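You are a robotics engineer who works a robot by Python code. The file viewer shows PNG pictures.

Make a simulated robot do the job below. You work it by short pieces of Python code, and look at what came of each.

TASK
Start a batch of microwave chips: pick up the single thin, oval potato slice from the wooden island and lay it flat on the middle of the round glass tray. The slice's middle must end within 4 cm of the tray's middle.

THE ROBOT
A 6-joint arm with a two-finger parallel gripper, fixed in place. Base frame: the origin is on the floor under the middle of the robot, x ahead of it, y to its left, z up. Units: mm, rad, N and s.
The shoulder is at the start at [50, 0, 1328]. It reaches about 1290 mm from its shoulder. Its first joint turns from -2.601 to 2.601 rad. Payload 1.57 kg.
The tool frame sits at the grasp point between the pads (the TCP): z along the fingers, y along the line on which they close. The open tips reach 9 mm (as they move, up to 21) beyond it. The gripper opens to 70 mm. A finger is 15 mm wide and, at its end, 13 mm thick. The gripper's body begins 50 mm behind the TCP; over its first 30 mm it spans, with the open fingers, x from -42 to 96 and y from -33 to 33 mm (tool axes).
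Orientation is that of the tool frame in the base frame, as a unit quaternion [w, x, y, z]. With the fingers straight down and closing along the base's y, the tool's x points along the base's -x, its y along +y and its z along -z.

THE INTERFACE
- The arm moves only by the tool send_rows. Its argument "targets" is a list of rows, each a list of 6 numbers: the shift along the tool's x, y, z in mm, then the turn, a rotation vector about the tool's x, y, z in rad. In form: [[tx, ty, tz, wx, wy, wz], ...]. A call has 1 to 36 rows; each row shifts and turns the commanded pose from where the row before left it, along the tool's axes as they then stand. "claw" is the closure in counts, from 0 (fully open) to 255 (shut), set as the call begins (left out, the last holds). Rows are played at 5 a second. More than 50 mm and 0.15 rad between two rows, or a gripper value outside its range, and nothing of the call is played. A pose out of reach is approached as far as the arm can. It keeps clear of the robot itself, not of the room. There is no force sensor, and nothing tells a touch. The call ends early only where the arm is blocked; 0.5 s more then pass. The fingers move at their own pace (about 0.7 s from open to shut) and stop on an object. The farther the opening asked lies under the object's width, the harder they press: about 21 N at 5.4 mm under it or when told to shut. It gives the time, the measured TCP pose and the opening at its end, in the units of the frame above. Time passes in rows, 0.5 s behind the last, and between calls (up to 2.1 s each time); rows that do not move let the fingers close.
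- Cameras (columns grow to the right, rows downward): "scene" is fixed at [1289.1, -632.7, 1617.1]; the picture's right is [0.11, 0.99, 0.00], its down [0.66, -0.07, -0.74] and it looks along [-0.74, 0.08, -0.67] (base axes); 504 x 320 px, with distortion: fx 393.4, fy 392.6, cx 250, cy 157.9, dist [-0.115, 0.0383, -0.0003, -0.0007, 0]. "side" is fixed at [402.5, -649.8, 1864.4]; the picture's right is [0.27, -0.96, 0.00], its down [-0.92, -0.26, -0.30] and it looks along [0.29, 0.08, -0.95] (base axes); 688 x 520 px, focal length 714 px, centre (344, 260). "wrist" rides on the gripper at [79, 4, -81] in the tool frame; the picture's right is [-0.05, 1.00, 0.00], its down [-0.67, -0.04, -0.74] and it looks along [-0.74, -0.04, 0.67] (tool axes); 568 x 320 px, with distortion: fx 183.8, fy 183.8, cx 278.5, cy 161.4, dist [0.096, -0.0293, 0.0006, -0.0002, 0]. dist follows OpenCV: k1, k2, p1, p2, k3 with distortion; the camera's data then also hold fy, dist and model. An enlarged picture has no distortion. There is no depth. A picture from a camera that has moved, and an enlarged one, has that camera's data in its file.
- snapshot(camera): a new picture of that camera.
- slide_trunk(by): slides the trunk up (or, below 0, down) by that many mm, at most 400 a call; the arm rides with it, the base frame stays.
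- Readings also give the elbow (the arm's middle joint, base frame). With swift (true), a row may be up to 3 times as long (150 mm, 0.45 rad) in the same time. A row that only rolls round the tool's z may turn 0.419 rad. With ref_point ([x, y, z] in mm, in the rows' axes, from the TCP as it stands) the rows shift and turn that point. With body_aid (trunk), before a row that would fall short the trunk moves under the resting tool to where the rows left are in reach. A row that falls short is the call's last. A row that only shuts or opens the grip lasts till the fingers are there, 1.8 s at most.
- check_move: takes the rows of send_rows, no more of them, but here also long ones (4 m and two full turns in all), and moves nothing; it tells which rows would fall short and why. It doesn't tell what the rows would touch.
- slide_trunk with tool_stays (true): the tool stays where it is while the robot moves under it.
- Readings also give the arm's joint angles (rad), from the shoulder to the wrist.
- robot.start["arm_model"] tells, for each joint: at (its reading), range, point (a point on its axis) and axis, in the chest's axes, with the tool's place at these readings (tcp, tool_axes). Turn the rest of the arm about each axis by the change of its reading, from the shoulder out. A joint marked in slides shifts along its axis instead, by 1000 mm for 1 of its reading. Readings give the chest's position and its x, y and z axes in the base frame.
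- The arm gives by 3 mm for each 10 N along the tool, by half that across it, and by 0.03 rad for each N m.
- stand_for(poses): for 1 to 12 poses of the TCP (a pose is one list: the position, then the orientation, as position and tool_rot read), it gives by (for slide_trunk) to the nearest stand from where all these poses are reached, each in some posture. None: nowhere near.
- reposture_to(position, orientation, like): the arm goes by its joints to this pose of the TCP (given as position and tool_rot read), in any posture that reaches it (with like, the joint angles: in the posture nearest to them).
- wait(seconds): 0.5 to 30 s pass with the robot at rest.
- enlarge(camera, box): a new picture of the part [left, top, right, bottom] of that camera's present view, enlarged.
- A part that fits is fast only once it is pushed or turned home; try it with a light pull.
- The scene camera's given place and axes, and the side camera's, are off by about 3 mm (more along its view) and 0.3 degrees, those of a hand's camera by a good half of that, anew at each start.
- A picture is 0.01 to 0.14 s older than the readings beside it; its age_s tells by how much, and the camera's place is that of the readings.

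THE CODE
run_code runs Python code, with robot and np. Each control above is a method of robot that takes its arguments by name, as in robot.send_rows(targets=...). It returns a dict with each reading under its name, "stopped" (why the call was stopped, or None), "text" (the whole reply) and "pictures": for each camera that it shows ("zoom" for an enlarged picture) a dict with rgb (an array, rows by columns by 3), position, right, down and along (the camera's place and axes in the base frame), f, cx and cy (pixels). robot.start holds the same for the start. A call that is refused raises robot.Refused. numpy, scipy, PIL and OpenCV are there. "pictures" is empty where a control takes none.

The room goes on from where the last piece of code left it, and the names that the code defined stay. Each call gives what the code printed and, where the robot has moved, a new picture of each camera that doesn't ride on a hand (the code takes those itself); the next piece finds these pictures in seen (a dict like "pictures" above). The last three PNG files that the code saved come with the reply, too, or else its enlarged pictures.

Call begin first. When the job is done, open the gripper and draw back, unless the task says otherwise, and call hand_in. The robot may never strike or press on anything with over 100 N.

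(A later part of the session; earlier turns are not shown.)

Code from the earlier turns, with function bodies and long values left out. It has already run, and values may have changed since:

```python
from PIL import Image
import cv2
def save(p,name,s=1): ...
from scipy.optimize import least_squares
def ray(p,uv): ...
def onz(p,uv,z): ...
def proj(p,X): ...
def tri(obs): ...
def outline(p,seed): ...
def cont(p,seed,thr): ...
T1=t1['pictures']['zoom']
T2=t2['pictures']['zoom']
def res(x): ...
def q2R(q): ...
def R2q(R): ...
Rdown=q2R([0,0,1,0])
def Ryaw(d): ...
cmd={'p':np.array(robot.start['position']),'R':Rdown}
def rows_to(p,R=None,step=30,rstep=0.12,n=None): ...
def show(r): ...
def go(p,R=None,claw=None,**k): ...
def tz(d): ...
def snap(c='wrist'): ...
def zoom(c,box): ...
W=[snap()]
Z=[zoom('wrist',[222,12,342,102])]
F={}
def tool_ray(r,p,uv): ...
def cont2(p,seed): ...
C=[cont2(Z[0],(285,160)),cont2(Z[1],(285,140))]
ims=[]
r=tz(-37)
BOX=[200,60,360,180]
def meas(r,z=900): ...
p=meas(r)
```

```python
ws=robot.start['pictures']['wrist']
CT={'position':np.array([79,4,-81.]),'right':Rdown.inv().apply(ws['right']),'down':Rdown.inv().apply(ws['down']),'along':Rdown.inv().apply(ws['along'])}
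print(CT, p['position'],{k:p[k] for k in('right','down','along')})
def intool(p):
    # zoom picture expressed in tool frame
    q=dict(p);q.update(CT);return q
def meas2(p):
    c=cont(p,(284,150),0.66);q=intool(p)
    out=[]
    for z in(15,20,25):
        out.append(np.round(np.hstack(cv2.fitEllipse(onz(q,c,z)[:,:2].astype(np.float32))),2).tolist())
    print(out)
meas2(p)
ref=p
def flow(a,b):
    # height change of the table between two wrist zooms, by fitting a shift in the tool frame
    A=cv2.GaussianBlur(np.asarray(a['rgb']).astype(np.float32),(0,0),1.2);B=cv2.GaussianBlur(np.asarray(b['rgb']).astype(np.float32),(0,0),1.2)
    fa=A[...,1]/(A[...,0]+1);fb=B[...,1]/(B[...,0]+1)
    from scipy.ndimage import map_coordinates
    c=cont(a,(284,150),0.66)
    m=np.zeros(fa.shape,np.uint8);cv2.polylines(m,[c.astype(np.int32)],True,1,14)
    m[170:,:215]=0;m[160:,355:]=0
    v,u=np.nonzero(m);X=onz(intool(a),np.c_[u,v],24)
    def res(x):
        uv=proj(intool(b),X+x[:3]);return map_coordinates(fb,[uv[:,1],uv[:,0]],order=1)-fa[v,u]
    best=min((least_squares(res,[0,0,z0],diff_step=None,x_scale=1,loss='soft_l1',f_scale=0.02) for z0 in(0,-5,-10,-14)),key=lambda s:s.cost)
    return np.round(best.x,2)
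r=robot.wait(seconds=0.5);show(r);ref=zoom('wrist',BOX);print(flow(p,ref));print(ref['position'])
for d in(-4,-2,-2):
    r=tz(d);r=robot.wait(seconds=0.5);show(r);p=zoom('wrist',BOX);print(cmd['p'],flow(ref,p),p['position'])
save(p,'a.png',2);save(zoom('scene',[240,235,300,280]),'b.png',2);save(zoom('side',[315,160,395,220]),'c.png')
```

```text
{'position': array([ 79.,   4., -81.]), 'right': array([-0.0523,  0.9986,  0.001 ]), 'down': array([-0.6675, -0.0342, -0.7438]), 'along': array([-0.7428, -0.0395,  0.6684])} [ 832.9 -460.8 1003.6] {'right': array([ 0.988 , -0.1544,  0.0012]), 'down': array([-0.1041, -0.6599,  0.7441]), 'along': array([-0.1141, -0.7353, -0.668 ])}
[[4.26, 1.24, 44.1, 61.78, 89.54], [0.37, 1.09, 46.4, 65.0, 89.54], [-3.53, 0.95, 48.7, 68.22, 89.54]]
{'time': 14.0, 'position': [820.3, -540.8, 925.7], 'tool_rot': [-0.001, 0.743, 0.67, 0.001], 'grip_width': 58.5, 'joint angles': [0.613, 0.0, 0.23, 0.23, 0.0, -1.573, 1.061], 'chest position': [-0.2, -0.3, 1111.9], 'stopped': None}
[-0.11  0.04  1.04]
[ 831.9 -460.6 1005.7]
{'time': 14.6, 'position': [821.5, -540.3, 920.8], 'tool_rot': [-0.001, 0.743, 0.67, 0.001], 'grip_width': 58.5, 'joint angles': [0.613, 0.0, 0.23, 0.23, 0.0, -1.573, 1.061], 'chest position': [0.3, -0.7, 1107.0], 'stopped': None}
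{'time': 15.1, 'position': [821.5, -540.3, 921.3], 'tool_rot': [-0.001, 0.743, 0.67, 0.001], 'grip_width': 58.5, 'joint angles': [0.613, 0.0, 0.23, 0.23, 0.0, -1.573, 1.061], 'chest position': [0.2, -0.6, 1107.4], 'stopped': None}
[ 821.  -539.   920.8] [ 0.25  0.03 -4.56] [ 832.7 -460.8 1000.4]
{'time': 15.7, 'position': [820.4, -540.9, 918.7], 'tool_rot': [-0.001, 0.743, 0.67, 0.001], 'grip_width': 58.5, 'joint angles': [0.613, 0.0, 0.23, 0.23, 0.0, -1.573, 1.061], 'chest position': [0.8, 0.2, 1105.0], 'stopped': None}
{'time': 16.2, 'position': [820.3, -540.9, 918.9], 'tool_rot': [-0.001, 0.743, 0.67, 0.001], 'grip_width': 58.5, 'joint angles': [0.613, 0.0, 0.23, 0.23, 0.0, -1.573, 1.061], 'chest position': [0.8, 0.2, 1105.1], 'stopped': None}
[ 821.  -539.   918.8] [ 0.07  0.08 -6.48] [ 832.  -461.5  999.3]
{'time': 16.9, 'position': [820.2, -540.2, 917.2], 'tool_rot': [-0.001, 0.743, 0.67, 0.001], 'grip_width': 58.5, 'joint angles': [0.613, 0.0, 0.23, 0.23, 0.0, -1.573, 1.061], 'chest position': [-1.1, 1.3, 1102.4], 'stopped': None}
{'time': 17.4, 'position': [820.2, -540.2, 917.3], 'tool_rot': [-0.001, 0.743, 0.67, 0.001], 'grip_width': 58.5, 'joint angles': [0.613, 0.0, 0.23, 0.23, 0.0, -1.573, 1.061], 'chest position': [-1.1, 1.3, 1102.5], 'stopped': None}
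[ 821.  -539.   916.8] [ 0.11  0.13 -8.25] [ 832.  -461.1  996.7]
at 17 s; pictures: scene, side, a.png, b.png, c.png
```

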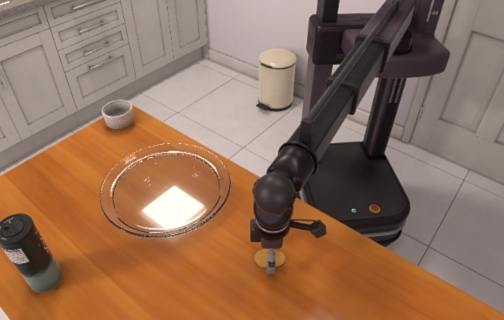

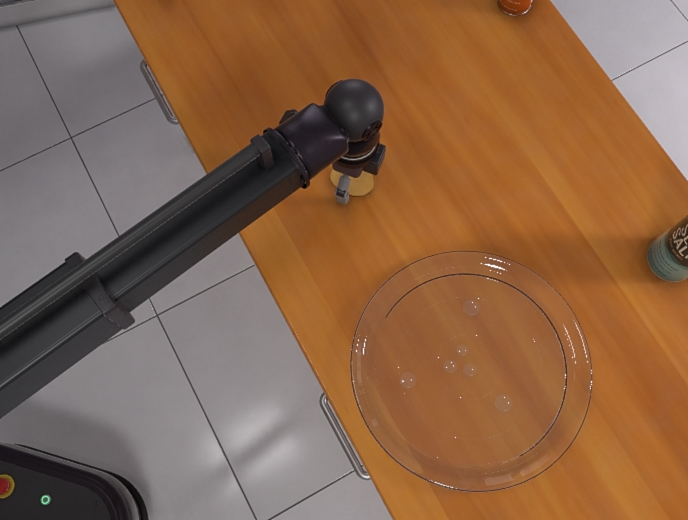

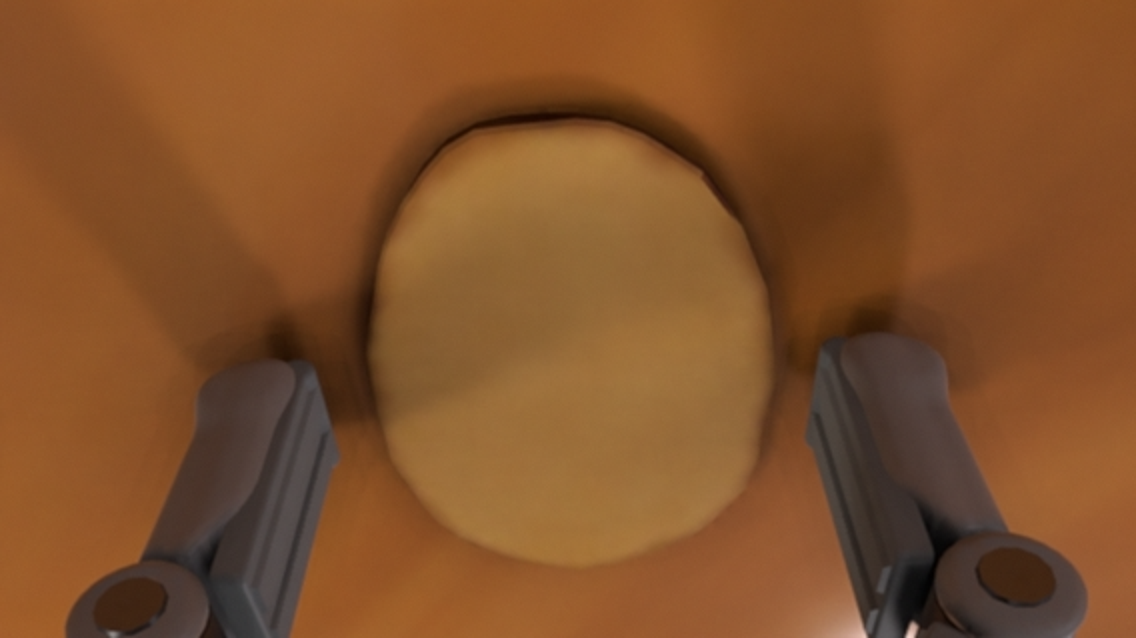

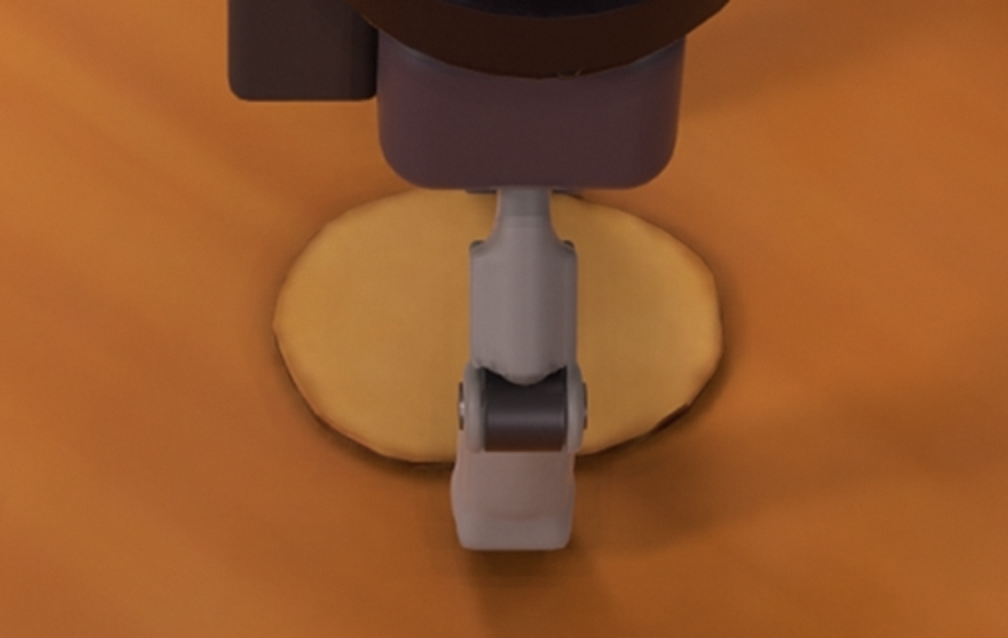

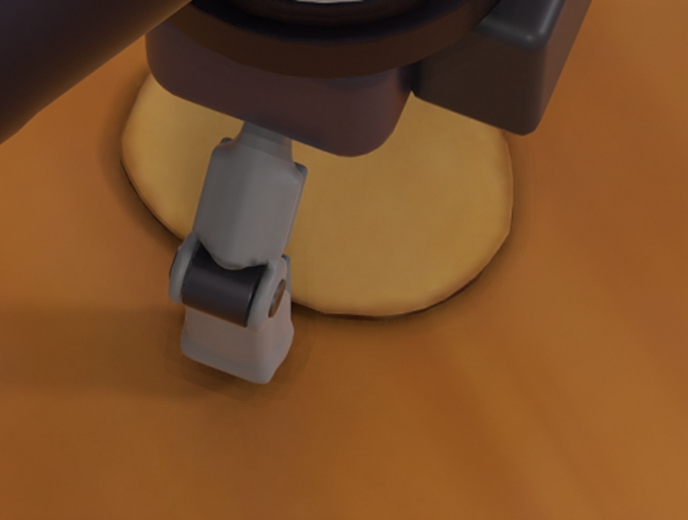

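```python
r=go(cmd['p']+cmd['R'].apply([-2,1.6,0]),n=2)
r=robot.wait(seconds=0.5);p=zoom('wrist',BOX);f0=flow(ref,p);print(f0)
last=f0[2]
for i in range(5):
    robot.slide_trunk(by=-1.5);cmd['p']=cmd['p']+[0,0,-1.5];r=robot.wait(seconds=0.5);show(r);p=zoom('wrist',BOX);f=flow(ref,p);print(cmd['p'],f)
    if f[2]-last>-0.9: break
    last=f[2]
save(p,'a.png',2);save(zoom('scene',[240,235,300,280]),'b.png',2);save(zoom('side',[315,160,395,220]),'c.png')
```

```text
{'time': 18.1, 'position': [822.2, -541.5, 917.9], 'tool_rot': [-0.001, 0.743, 0.67, 0.001], 'grip_width': 58.5, 'joint angles': [0.613, 0.0, 0.232, 0.232, 0.0, -1.573, 1.061], 'chest position': [-1.1, 1.2, 1102.5], 'stopped': None}
[ 0.94 -0.79 -7.94]
{'time': 19.6, 'position': [820.4, -541.8, 917.2], 'tool_rot': [-0.001, 0.743, 0.67, 0.001], 'grip_width': 58.5, 'joint angles': [0.613, 0.0, 0.23, 0.23, 0.0, -1.573, 1.061], 'chest position': [-1.0, 0.6, 1102.5], 'stopped': None}
[ 822.38969654 -541.15145149  915.3       ] [ 1.23 -0.85 -9.47]
{'time': 20.7, 'position': [820.0, -541.4, 914.3], 'tool_rot': [-0.001, 0.743, 0.67, 0.001], 'grip_width': 58.5, 'joint angles': [0.613, 0.0, 0.23, 0.23, 0.0, -1.573, 1.061], 'chest position': [0.5, -0.0, 1099.8], 'stopped': None}
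[ 822.38969654 -541.15145149  913.8       ] [  1.23  -0.8  -11.68]
{'time': 21.7, 'position': [819.8, -541.3, 913.6], 'tool_rot': [0.001, 0.743, 0.67, 0.001], 'grip_width': 59.6, 'joint angles': [0.613, 0.0, 0.23, 0.23, 0.002, -1.571, 1.061], 'chest position': [-0.1, 0.6, 1099.2], 'stopped': None}
[ 822.38969654 -541.15145149  912.3       ] [  1.17  -0.55 -12.24]
at 22 s; pictures: scene, side, a.png, b.png, c.png
```

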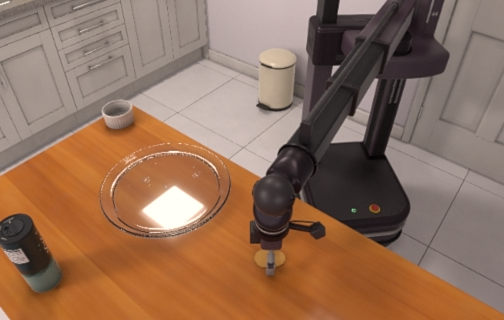

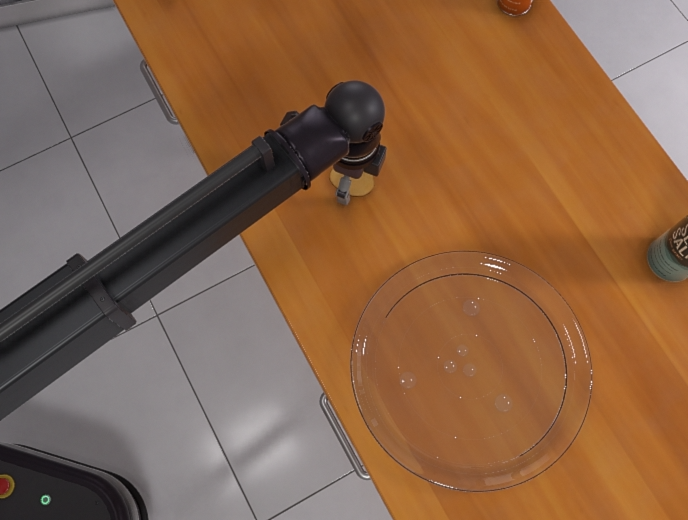

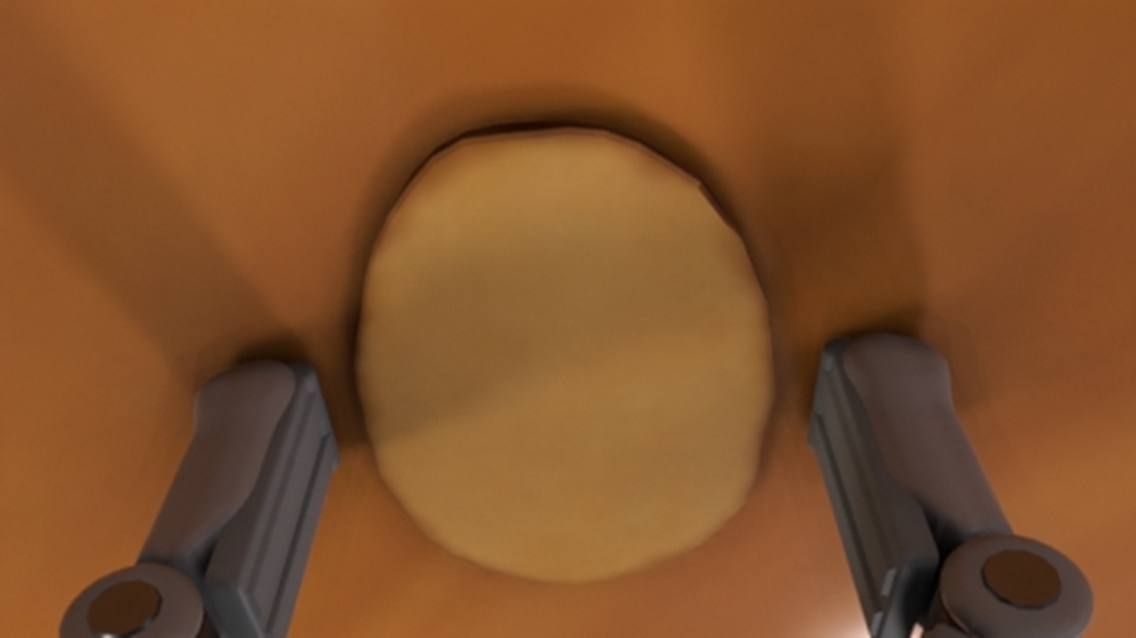

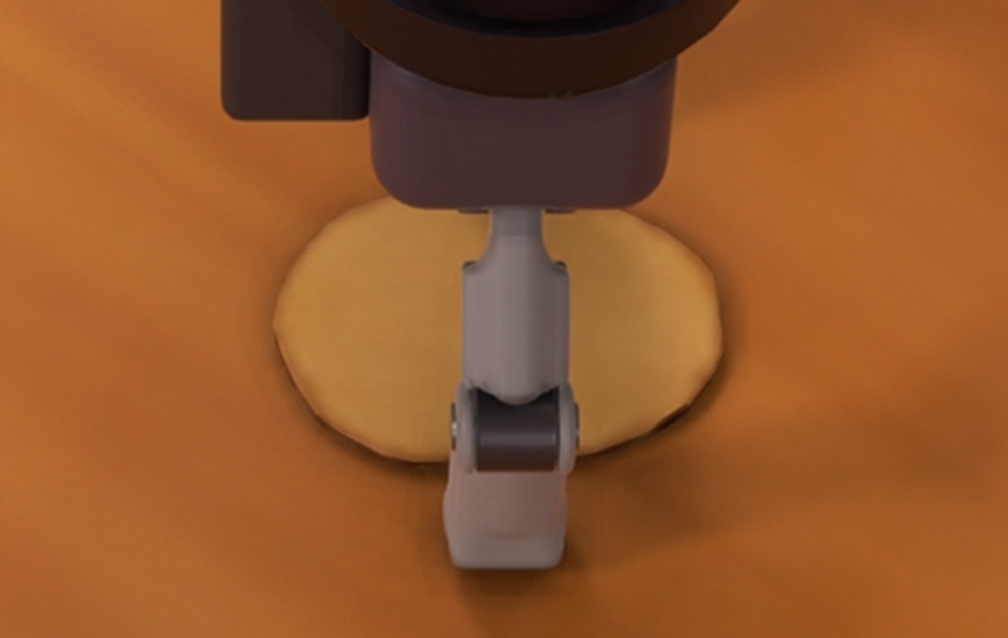

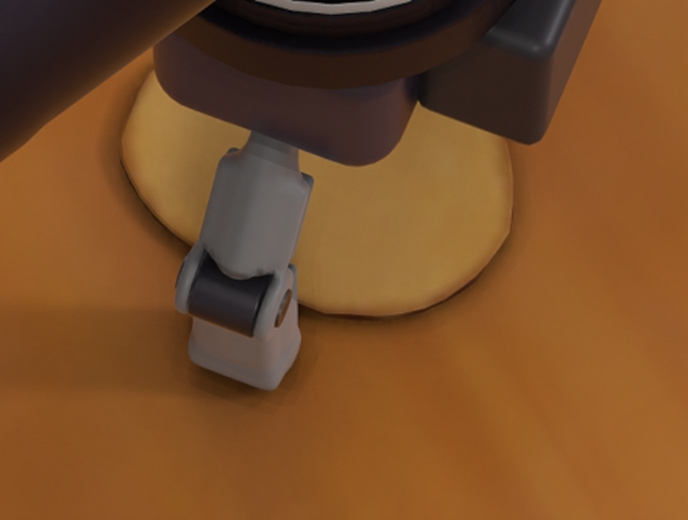

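```python
def st(d):
    robot.slide_trunk(by=d);cmd['p']=cmd['p']+[0,0,d];r=robot.wait(seconds=0.5);show(r);return r
r=st(3);p=zoom('wrist',BOX);print(flow(ref,p))
r=robot.send_rows(targets=[[0]*6]*4,claw=60);show(r);p=zoom('wrist',BOX);print(flow(ref,p))
save(p,'a.png',2);save(zoom('scene',[240,235,300,280]),'b.png',2);save(zoom('side',[315,160,395,220]),'c.png')
```

```text
{'time': 22.9, 'position': [820.7, -541.1, 914.0], 'tool_rot': [-0.001, 0.743, 0.67, 0.001], 'grip_width': 59.0, 'joint angles': [0.613, 0.0, 0.23, 0.23, 0.0, -1.573, 1.061], 'chest position': [0.1, 0.1, 1101.2], 'stopped': None}
[  1.27  -0.88 -10.5 ]
{'time': 24.1, 'position': [820.7, -541.1, 915.7], 'tool_rot': [-0.001, 0.743, 0.67, 0.001], 'grip_width': 53.7, 'joint angles': [0.613, 0.0, 0.23, 0.23, 0.0, -1.573, 1.061], 'chest position': [-0.9, -0.4, 1101.1], 'stopped': None}
[ 1.   -0.87 -9.17]
at 24 s; pictures: scene, side, a.png, b.png, c.png
```

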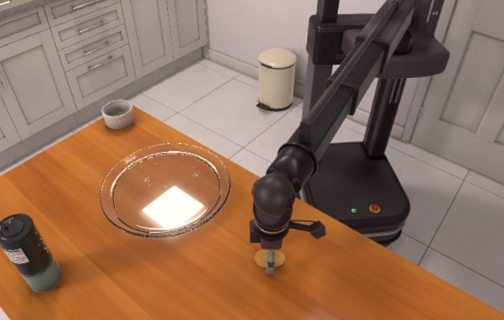

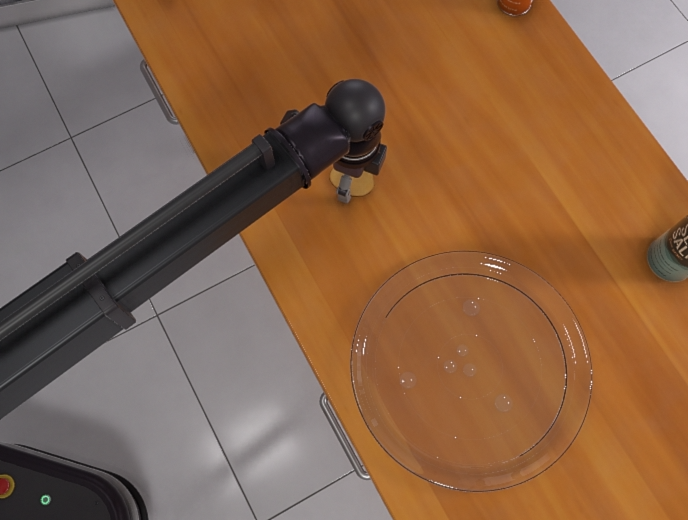

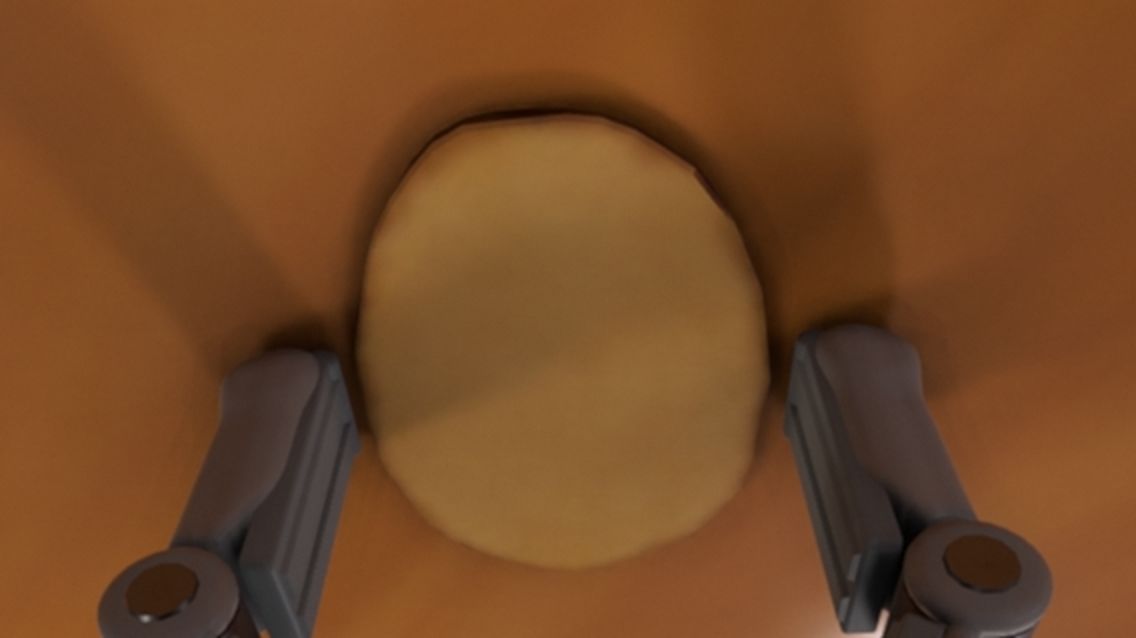

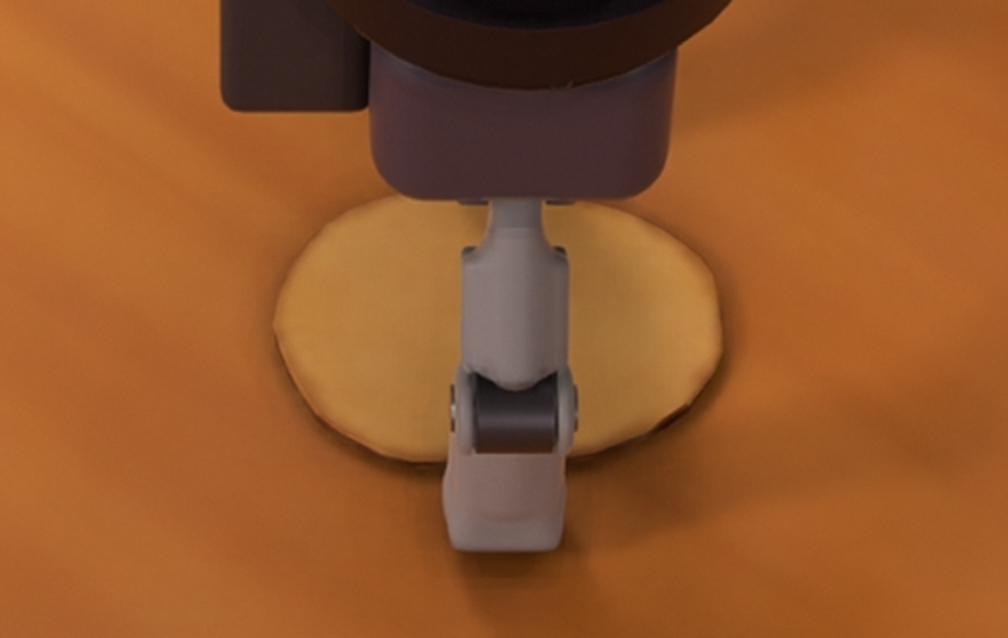

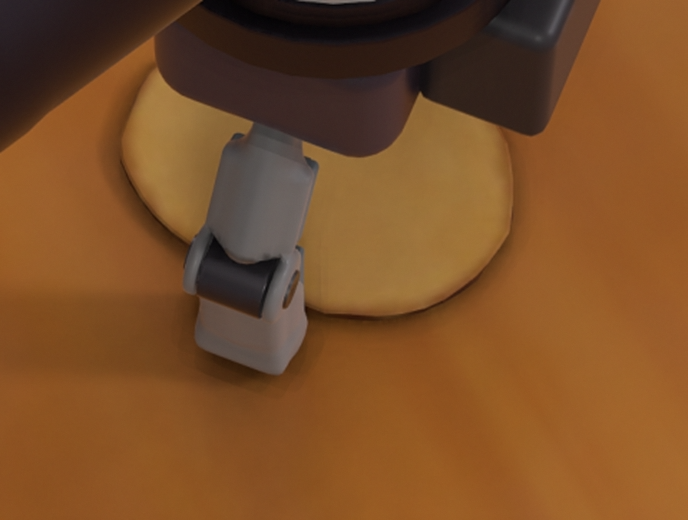

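```python
q=intool(p)
c=cont(p,(284,170),0.66)
for z in(13,15,17): print(z,np.round(np.hstack(cv2.fitEllipse(onz(q,c,z)[:,:2].astype(np.float32))),2))
pts=np.array([(326,351),(358,445),(805,333),(786,430)])/2
for z in (16,17.6):print(np.round(onz(q,pts,z),1))
edge=np.array([(358,350),(362,300),(368,410),(380,455),(769,380),(765,310),(760,420),(754,455),(550,113),(570,568)])/2
print(np.round(onz(q,edge,15),1))
```

```text
13 [ 0.38  0.36 46.78 65.9  89.31]
15 [-1.29  0.29 47.78 67.3  89.31]
17 [-2.96  0.21 48.77 68.7  89.31]
[[  6.1 -28.1  16. ]
 [ -9.3 -27.4  16. ]
 [  5.8  29.1  16. ]
 [ -9.5  28.7  16. ]]
[[  4.9 -28.7  17.6]
 [-10.7 -27.9  17.6]
 [  4.6  29.6  17.6]
 [-11.   29.1  17.6]]
[[  6.8 -24.   15. ]
 [ 13.8 -22.1  15. ]
 [ -2.5 -24.6  15. ]
 [-10.3 -24.5  15. ]
 [ -0.3  25.4  15. ]
 [ 10.1  23.9  15. ]
 [ -6.7  24.9  15. ]
 [-12.8  24.7  15. ]
 [ 34.3   0.6  15. ]
 [-34.7  -0.5  15. ]]
at 24 s; pictures: none, as the robot has not moved
```

```python
r=st(1);p=zoom('wrist',BOX);print(flow(ref,p))
r=robot.send_rows(targets=[[0]*6]*5,claw=86);show(r);p=zoom('wrist',BOX);print(flow(ref,p));pg=p
save(p,'a.png',2);save(zoom('scene',[240,235,300,280]),'b.png',2);save(zoom('side',[315,160,395,220]),'c.png')
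```

```text
{'time': 25.2, 'position': [820.2, -541.7, 916.7], 'tool_rot': [-0.001, 0.743, 0.67, 0.001], 'grip_width': 53.7, 'joint angles': [0.613, 0.0, 0.23, 0.23, 0.0, -1.573, 1.061], 'chest position': [-0.3, 1.3, 1103.3], 'stopped': None}
[ 1.13 -0.83 -8.48]
{'time': 26.8, 'position': [820.1, -541.7, 916.7], 'tool_rot': [-0.001, 0.743, 0.67, 0.001], 'grip_width': 49.4, 'joint angles': [0.613, 0.0, 0.23, 0.23, 0.0, -1.573, 1.061], 'chest position': [-0.3, 1.3, 1103.3], 'stopped': None}
[ 1.14 -0.23 -8.43]
at 27 s; pictures: scene, side, a.png, b.png, c.png
```

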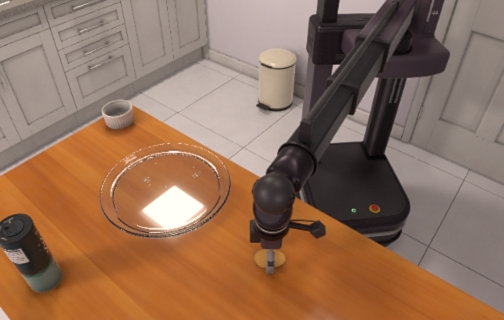

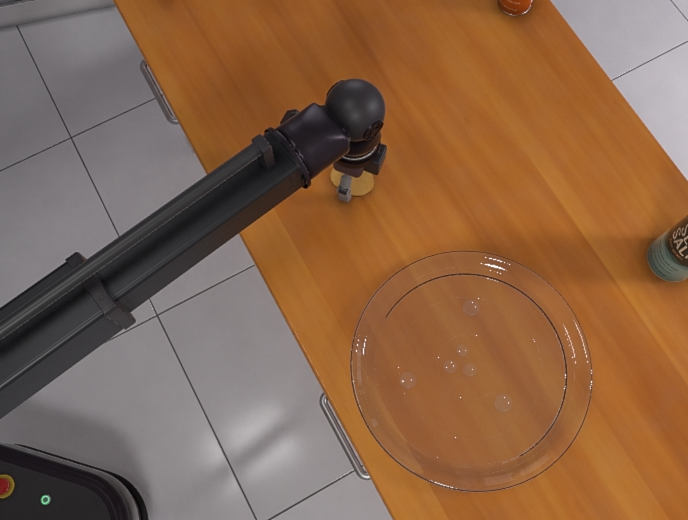

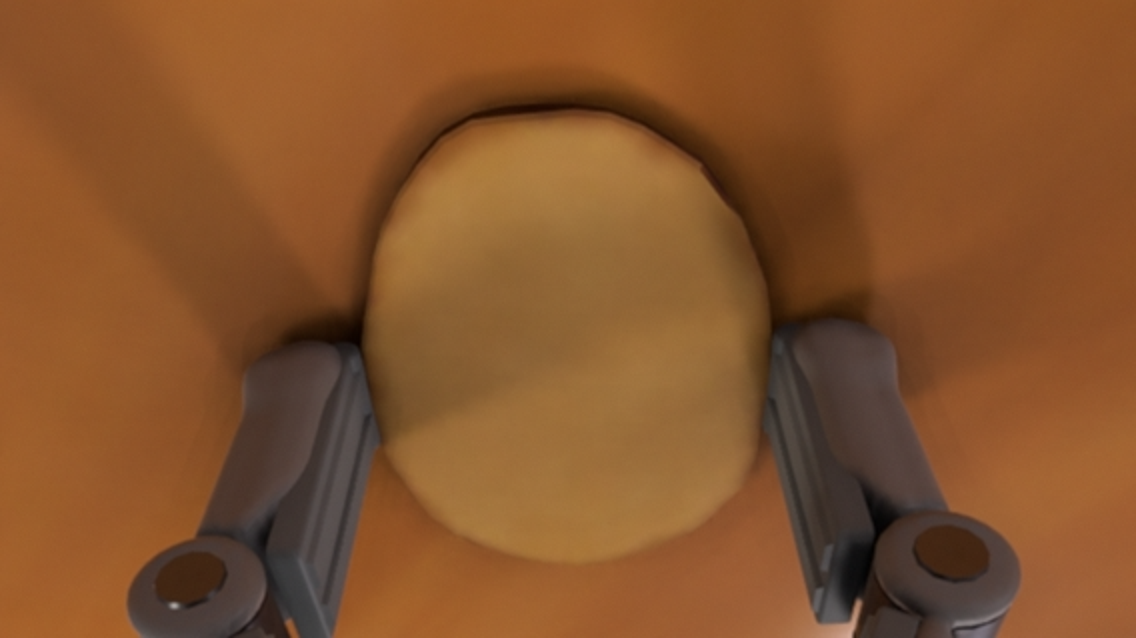

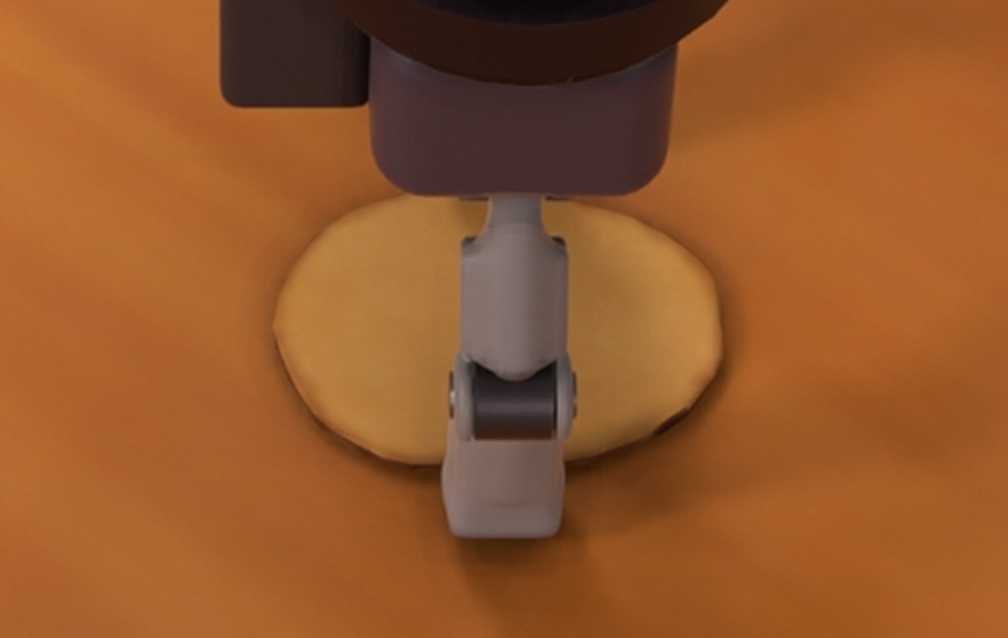

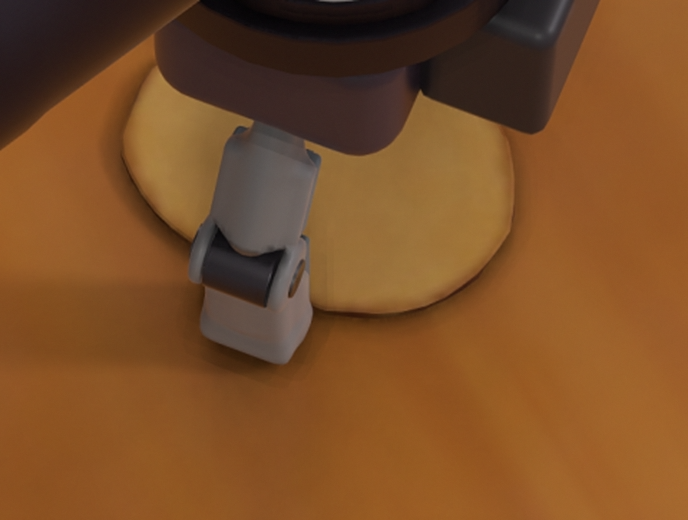

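```python
r=st(3);p=zoom('wrist',BOX);print(flow(pg,p))
r=st(6);p=zoom('wrist',BOX);print(flow(pg,p))
save(p,'a.png',2);save(zoom('scene',[240,235,300,280]),'b.png',2);save(zoom('side',[315,160,395,220]),'c.png')
```

```text
{'time': 27.9, 'position': [820.4, -542.1, 920.5], 'tool_rot': [-0.001, 0.743, 0.67, 0.001], 'grip_width': 49.4, 'joint angles': [0.613, 0.0, 0.23, 0.23, 0.0, -1.573, 1.061], 'chest position': [0.6, -0.8, 1106.2], 'stopped': None}
[ 0.03 -0.02 -0.06]
{'time': 29.2, 'position': [822.1, -542.2, 925.8], 'tool_rot': [-0.001, 0.743, 0.67, 0.001], 'grip_width': 49.4, 'joint angles': [0.613, 0.0, 0.232, 0.232, 0.0, -1.573, 1.061], 'chest position': [-1.2, 0.2, 1111.9], 'stopped': None}
[-0.17 -0.04  0.28]
at 29 s; pictures: scene, side, a.png, b.png, c.png
```

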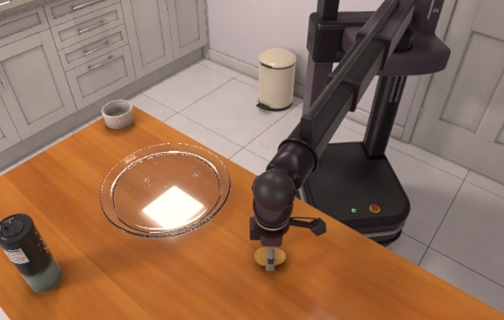

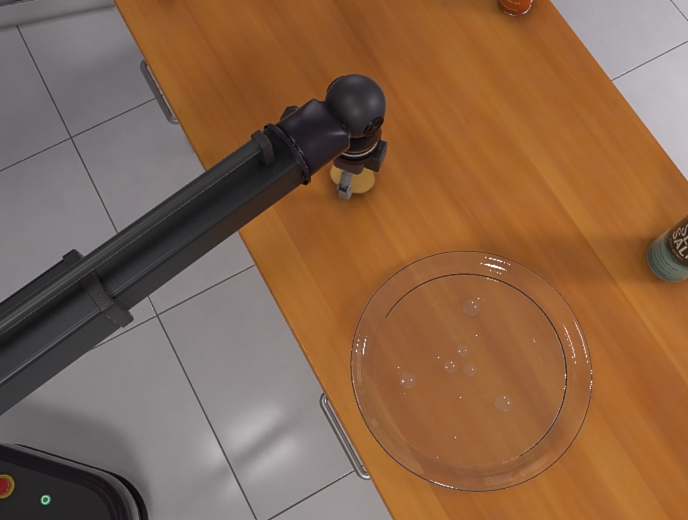

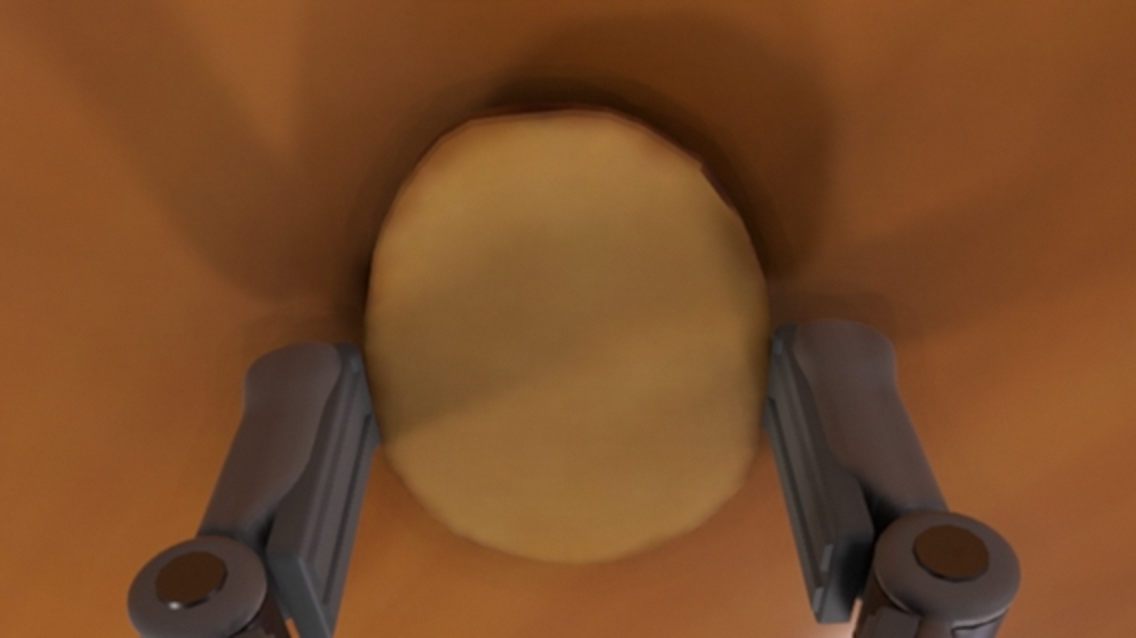

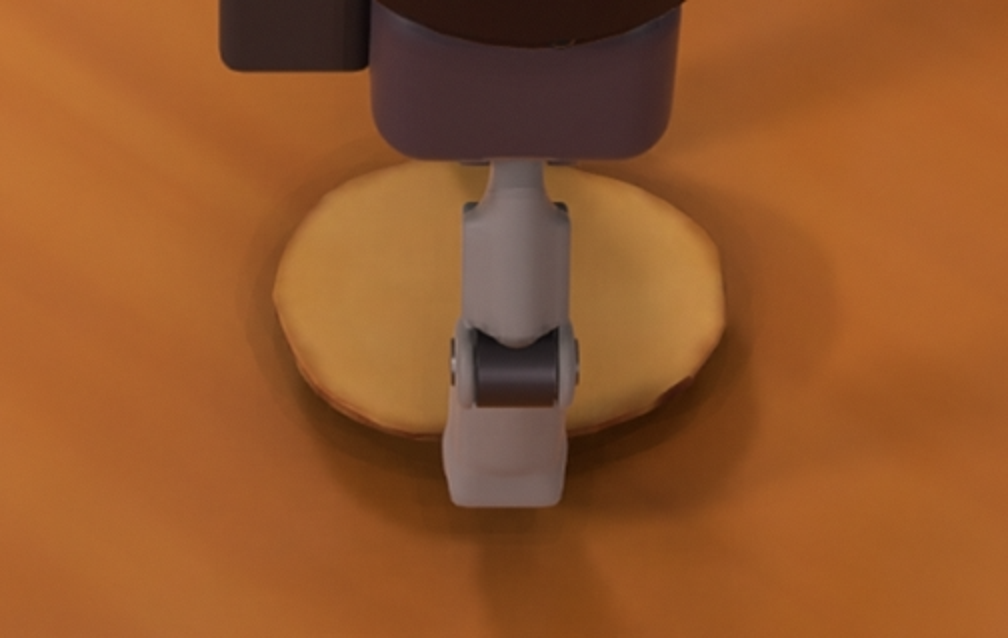

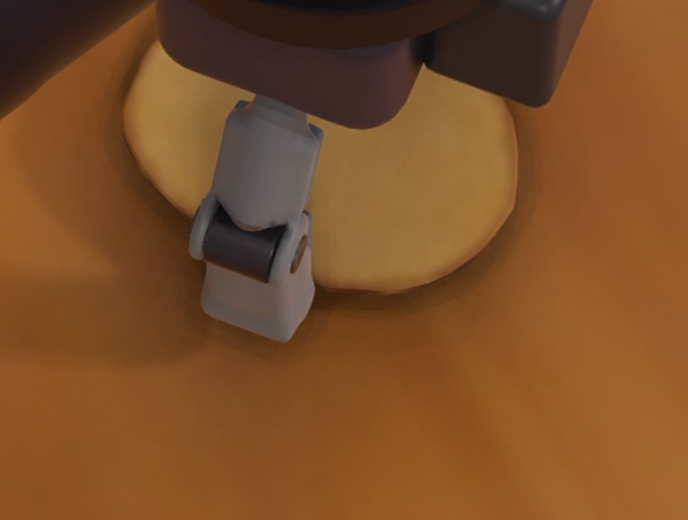

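```python
r=st(18);r=st(20);p=zoom('wrist',BOX);print(flow(pg,p))
tgt=np.array([600,-700,cmd['p'][2]])
print(robot.check_move(targets=rows_to(tgt,n=30))['text'])
r=go(tgt,n=30);p=zoom('wrist',BOX);print(flow(pg,p))
wv=snap();save(wv,'a.png',2)
v=zoom('wrist',[150,100,420,260]);save(v,'b.png',2)
```

```text
{'time': 30.5, 'position': [820.3, -541.9, 943.6], 'tool_rot': [-0.001, 0.743, 0.67, 0.001], 'grip_width': 49.4, 'joint angles': [0.613, 0.0, 0.232, 0.232, 0.0, -1.573, 1.061], 'chest position': [1.0, 0.6, 1130.1], 'stopped': None}
{'time': 32.0, 'position': [820.7, -542.5, 963.2], 'tool_rot': [-0.001, 0.743, 0.67, 0.001], 'grip_width': 49.4, 'joint angles': [0.613, 0.0, 0.232, 0.232, 0.0, -1.573, 1.061], 'chest position': [-0.6, -0.4, 1149.3], 'stopped': None}
[-0.05 -0.07  0.11]
every row is in reach
{'time': 38.3, 'position': [599.2, -700.5, 963.9], 'tool_rot': [-0.001, 0.743, 0.67, 0.001], 'grip_width': 49.4, 'joint angles': [0.906, 0.0, 0.204, 0.204, 0.002, -1.573, 0.768], 'chest position': [-0.8, -0.5, 1149.3], 'stopped': None}
[ 0.12 -0.2  -0.19]
at 38 s; pictures: scene, side, a.png, b.png
```

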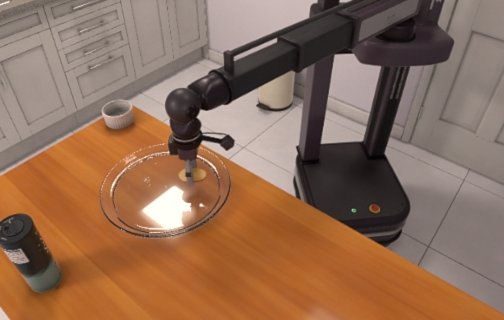

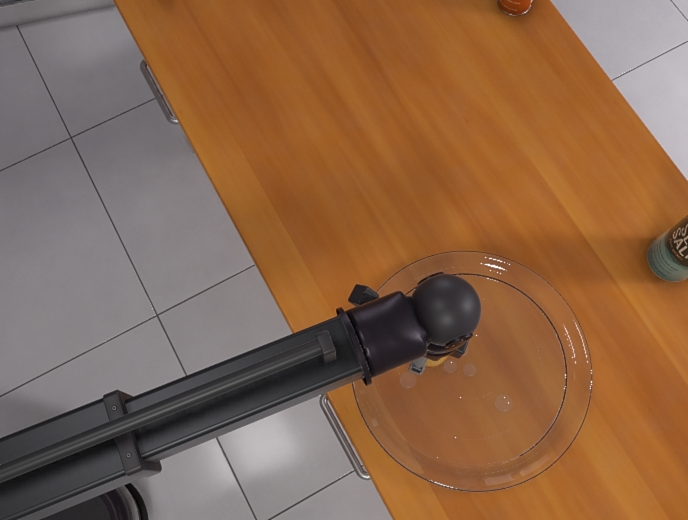

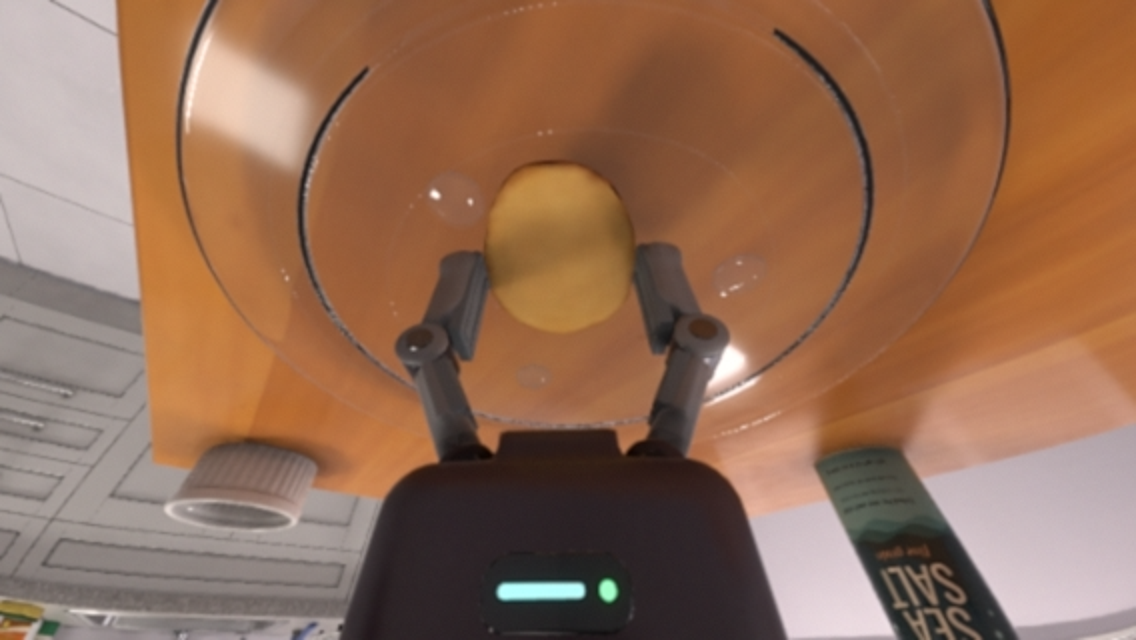

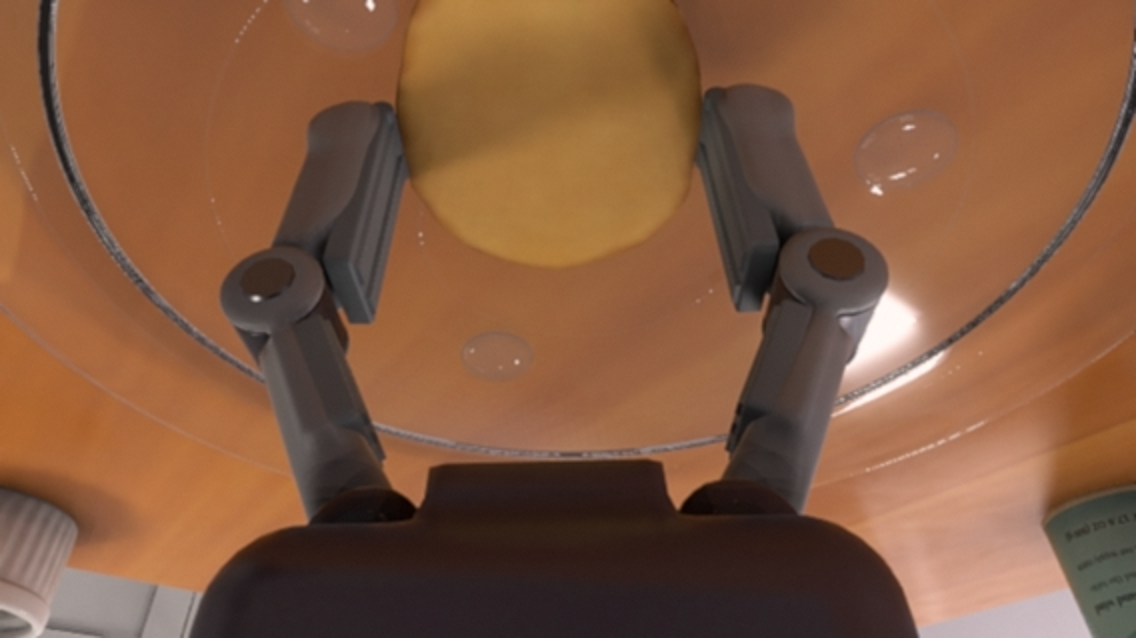

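```python
for a,b,c_ in(((430,562),(683,246),(456,198)),((812,652),(406,274),(532,377))):
    print(tri([(T1,np.array(a)/2),(T2,np.array(b)/2),(wv,np.array(c_)/2)]),tri([(T1,np.array(a)/2),(wv,np.array(c_)/2)]))
print(tri([(T1,np.array((683,271))/2),(wv,np.array((740,273))/2)]))
print(onz(T1,np.array([(648,441),(599,505),(677,520)])/2,909))
ring=np.array([(366,70),(330,115),(302,200),(320,295),(400,380),(560,427),(780,350),(850,275),(870,190),(840,95),(777,33)])/2
def res(x):
    P=onz(wv,ring,x[2]);return np.linalg.norm(P[:,:2]-x[:2],axis=1)-130
s=least_squares(res,[595,-768,908]);print(s.x,np.round(s.fun,1))
rim=np.array([(213,5),(181,130),(205,255),(990,10),(1007,110),(985,220),(900,335)])/2
def res(x):
    P=onz(wv,rim,x[2]);return np.linalg.norm(P[:,:2]-x[:2],axis=1)-160
s=least_squares(res,[595,-768,920]);print(s.x,np.round(s.fun,1))
save(zoom('scene',[140,165,200,203]),'a.png',2)
save(zoom('wrist',[240,170,295,205]),'b.png',1)
save(zoom('wrist',[340,115,400,155]),'c.png',1)
```

```text
(array([ 556.04854337, -693.32712856,  906.33242983]), [np.float64(1.9557990433431913), np.float64(2.4443676243525263), np.float64(3.338061304785425)]) (array([ 556.32382328, -695.36837803,  898.39803078]), [np.float64(0.060490490823640504), np.float64(0.06049049082400222)])
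(array([ 561.31683779, -822.62631854,  907.75869381]), [np.float64(1.1014950727536021), np.float64(1.736832623037289), np.float64(2.1165988796697675)]) (array([ 561.90058978, -824.40716835,  904.79918673]), [np.float64(0.5944116765891005), np.float64(0.5944116765892844)])
(array([ 679.28277687, -753.97564935,  902.04996109]), [np.float64(2.3064975485572115), np.float64(2.3064975485569623)])
[[ 614.23990731 -755.49255304  909.        ]
 [ 588.64577565 -744.61117195  909.        ]
 [ 590.91749593 -770.85472504  909.        ]]
[ 598.34920261 -767.01243152  906.35358833] [ 0.1 -0.3 -0.9 -0.7 -0.1  2.5 -4.3  0.9  0.9  0.9  0.8]
[ 599.3390324  -768.35342141  919.09341731] [ 0.2 -0.3  0.1  0.1 -0.3  0.2 -0.1]
at 38 s; pictures: a.png, b.png, c.png
```

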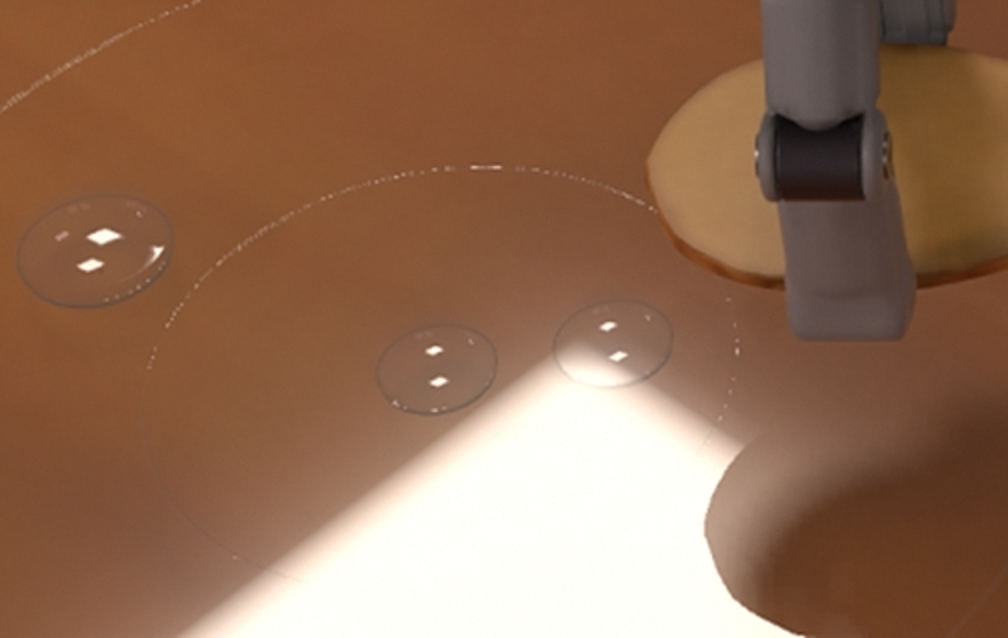

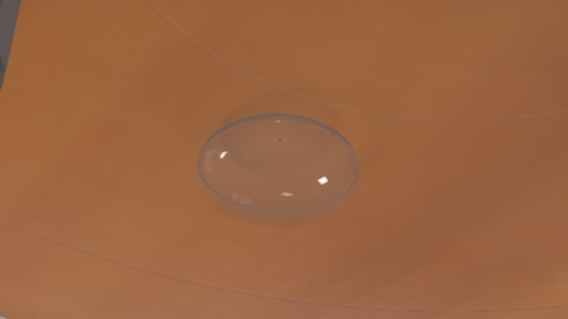

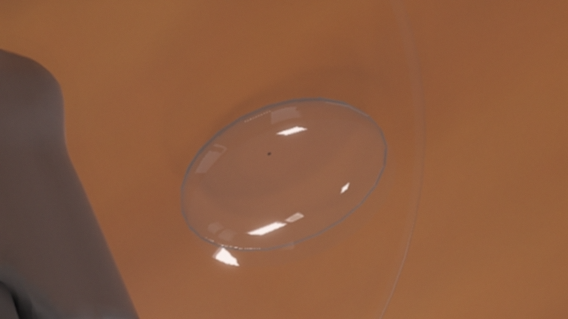

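```python
r=go([598.5,-764,cmd['p'][2]],n=10)
r=st(-18);r=st(-12);print(cmd['p'])
p=zoom('wrist',BOX);print(flow(pg,p));save(p,'a.png',2)
S0=seen['scene'];u=proj(S0,[598,-764,925])[0];print(u)
SB=[u[0]-32,u[1]-22,u[0]+32,u[1]+20]
s0=zoom('scene',SB);save(s0,'b.png',2)
u=proj(seen['side'],[598,-764,915])[0];DB=[u[0]-50,u[1]-38,u[0]+50,u[1]+38]
save(zoom('side',DB),'c.png')
```

```text
{'time': 40.7, 'position': [596.8, -764.9, 963.0], 'tool_rot': [-0.001, 0.743, 0.67, 0.001], 'grip_width': 49.4, 'joint angles': [0.949, 0.0, 0.23, 0.23, 0.0, -1.573, 0.724], 'chest position': [-0.7, -0.4, 1149.3], 'stopped': None}
{'time': 41.9, 'position': [597.6, -764.5, 945.1], 'tool_rot': [-0.001, 0.743, 0.67, 0.001], 'grip_width': 49.4, 'joint angles': [0.949, 0.0, 0.23, 0.23, 0.0, -1.573, 0.724], 'chest position': [-0.2, 1.1, 1131.6], 'stopped': None}
{'time': 43.1, 'position': [598.1, -764.7, 933.4], 'tool_rot': [-0.001, 0.743, 0.67, 0.001], 'grip_width': 49.4, 'joint angles': [0.949, 0.0, 0.23, 0.23, 0.0, -1.573, 0.724], 'chest position': [-0.3, 0.3, 1119.6], 'stopped': None}
[ 598.5 -764.   933.3]
[ 0.06 -0.25 -0.13]
[166.80260288 184.39925364]
at 43 s; pictures: scene, side, a.png, b.png, c.png
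```

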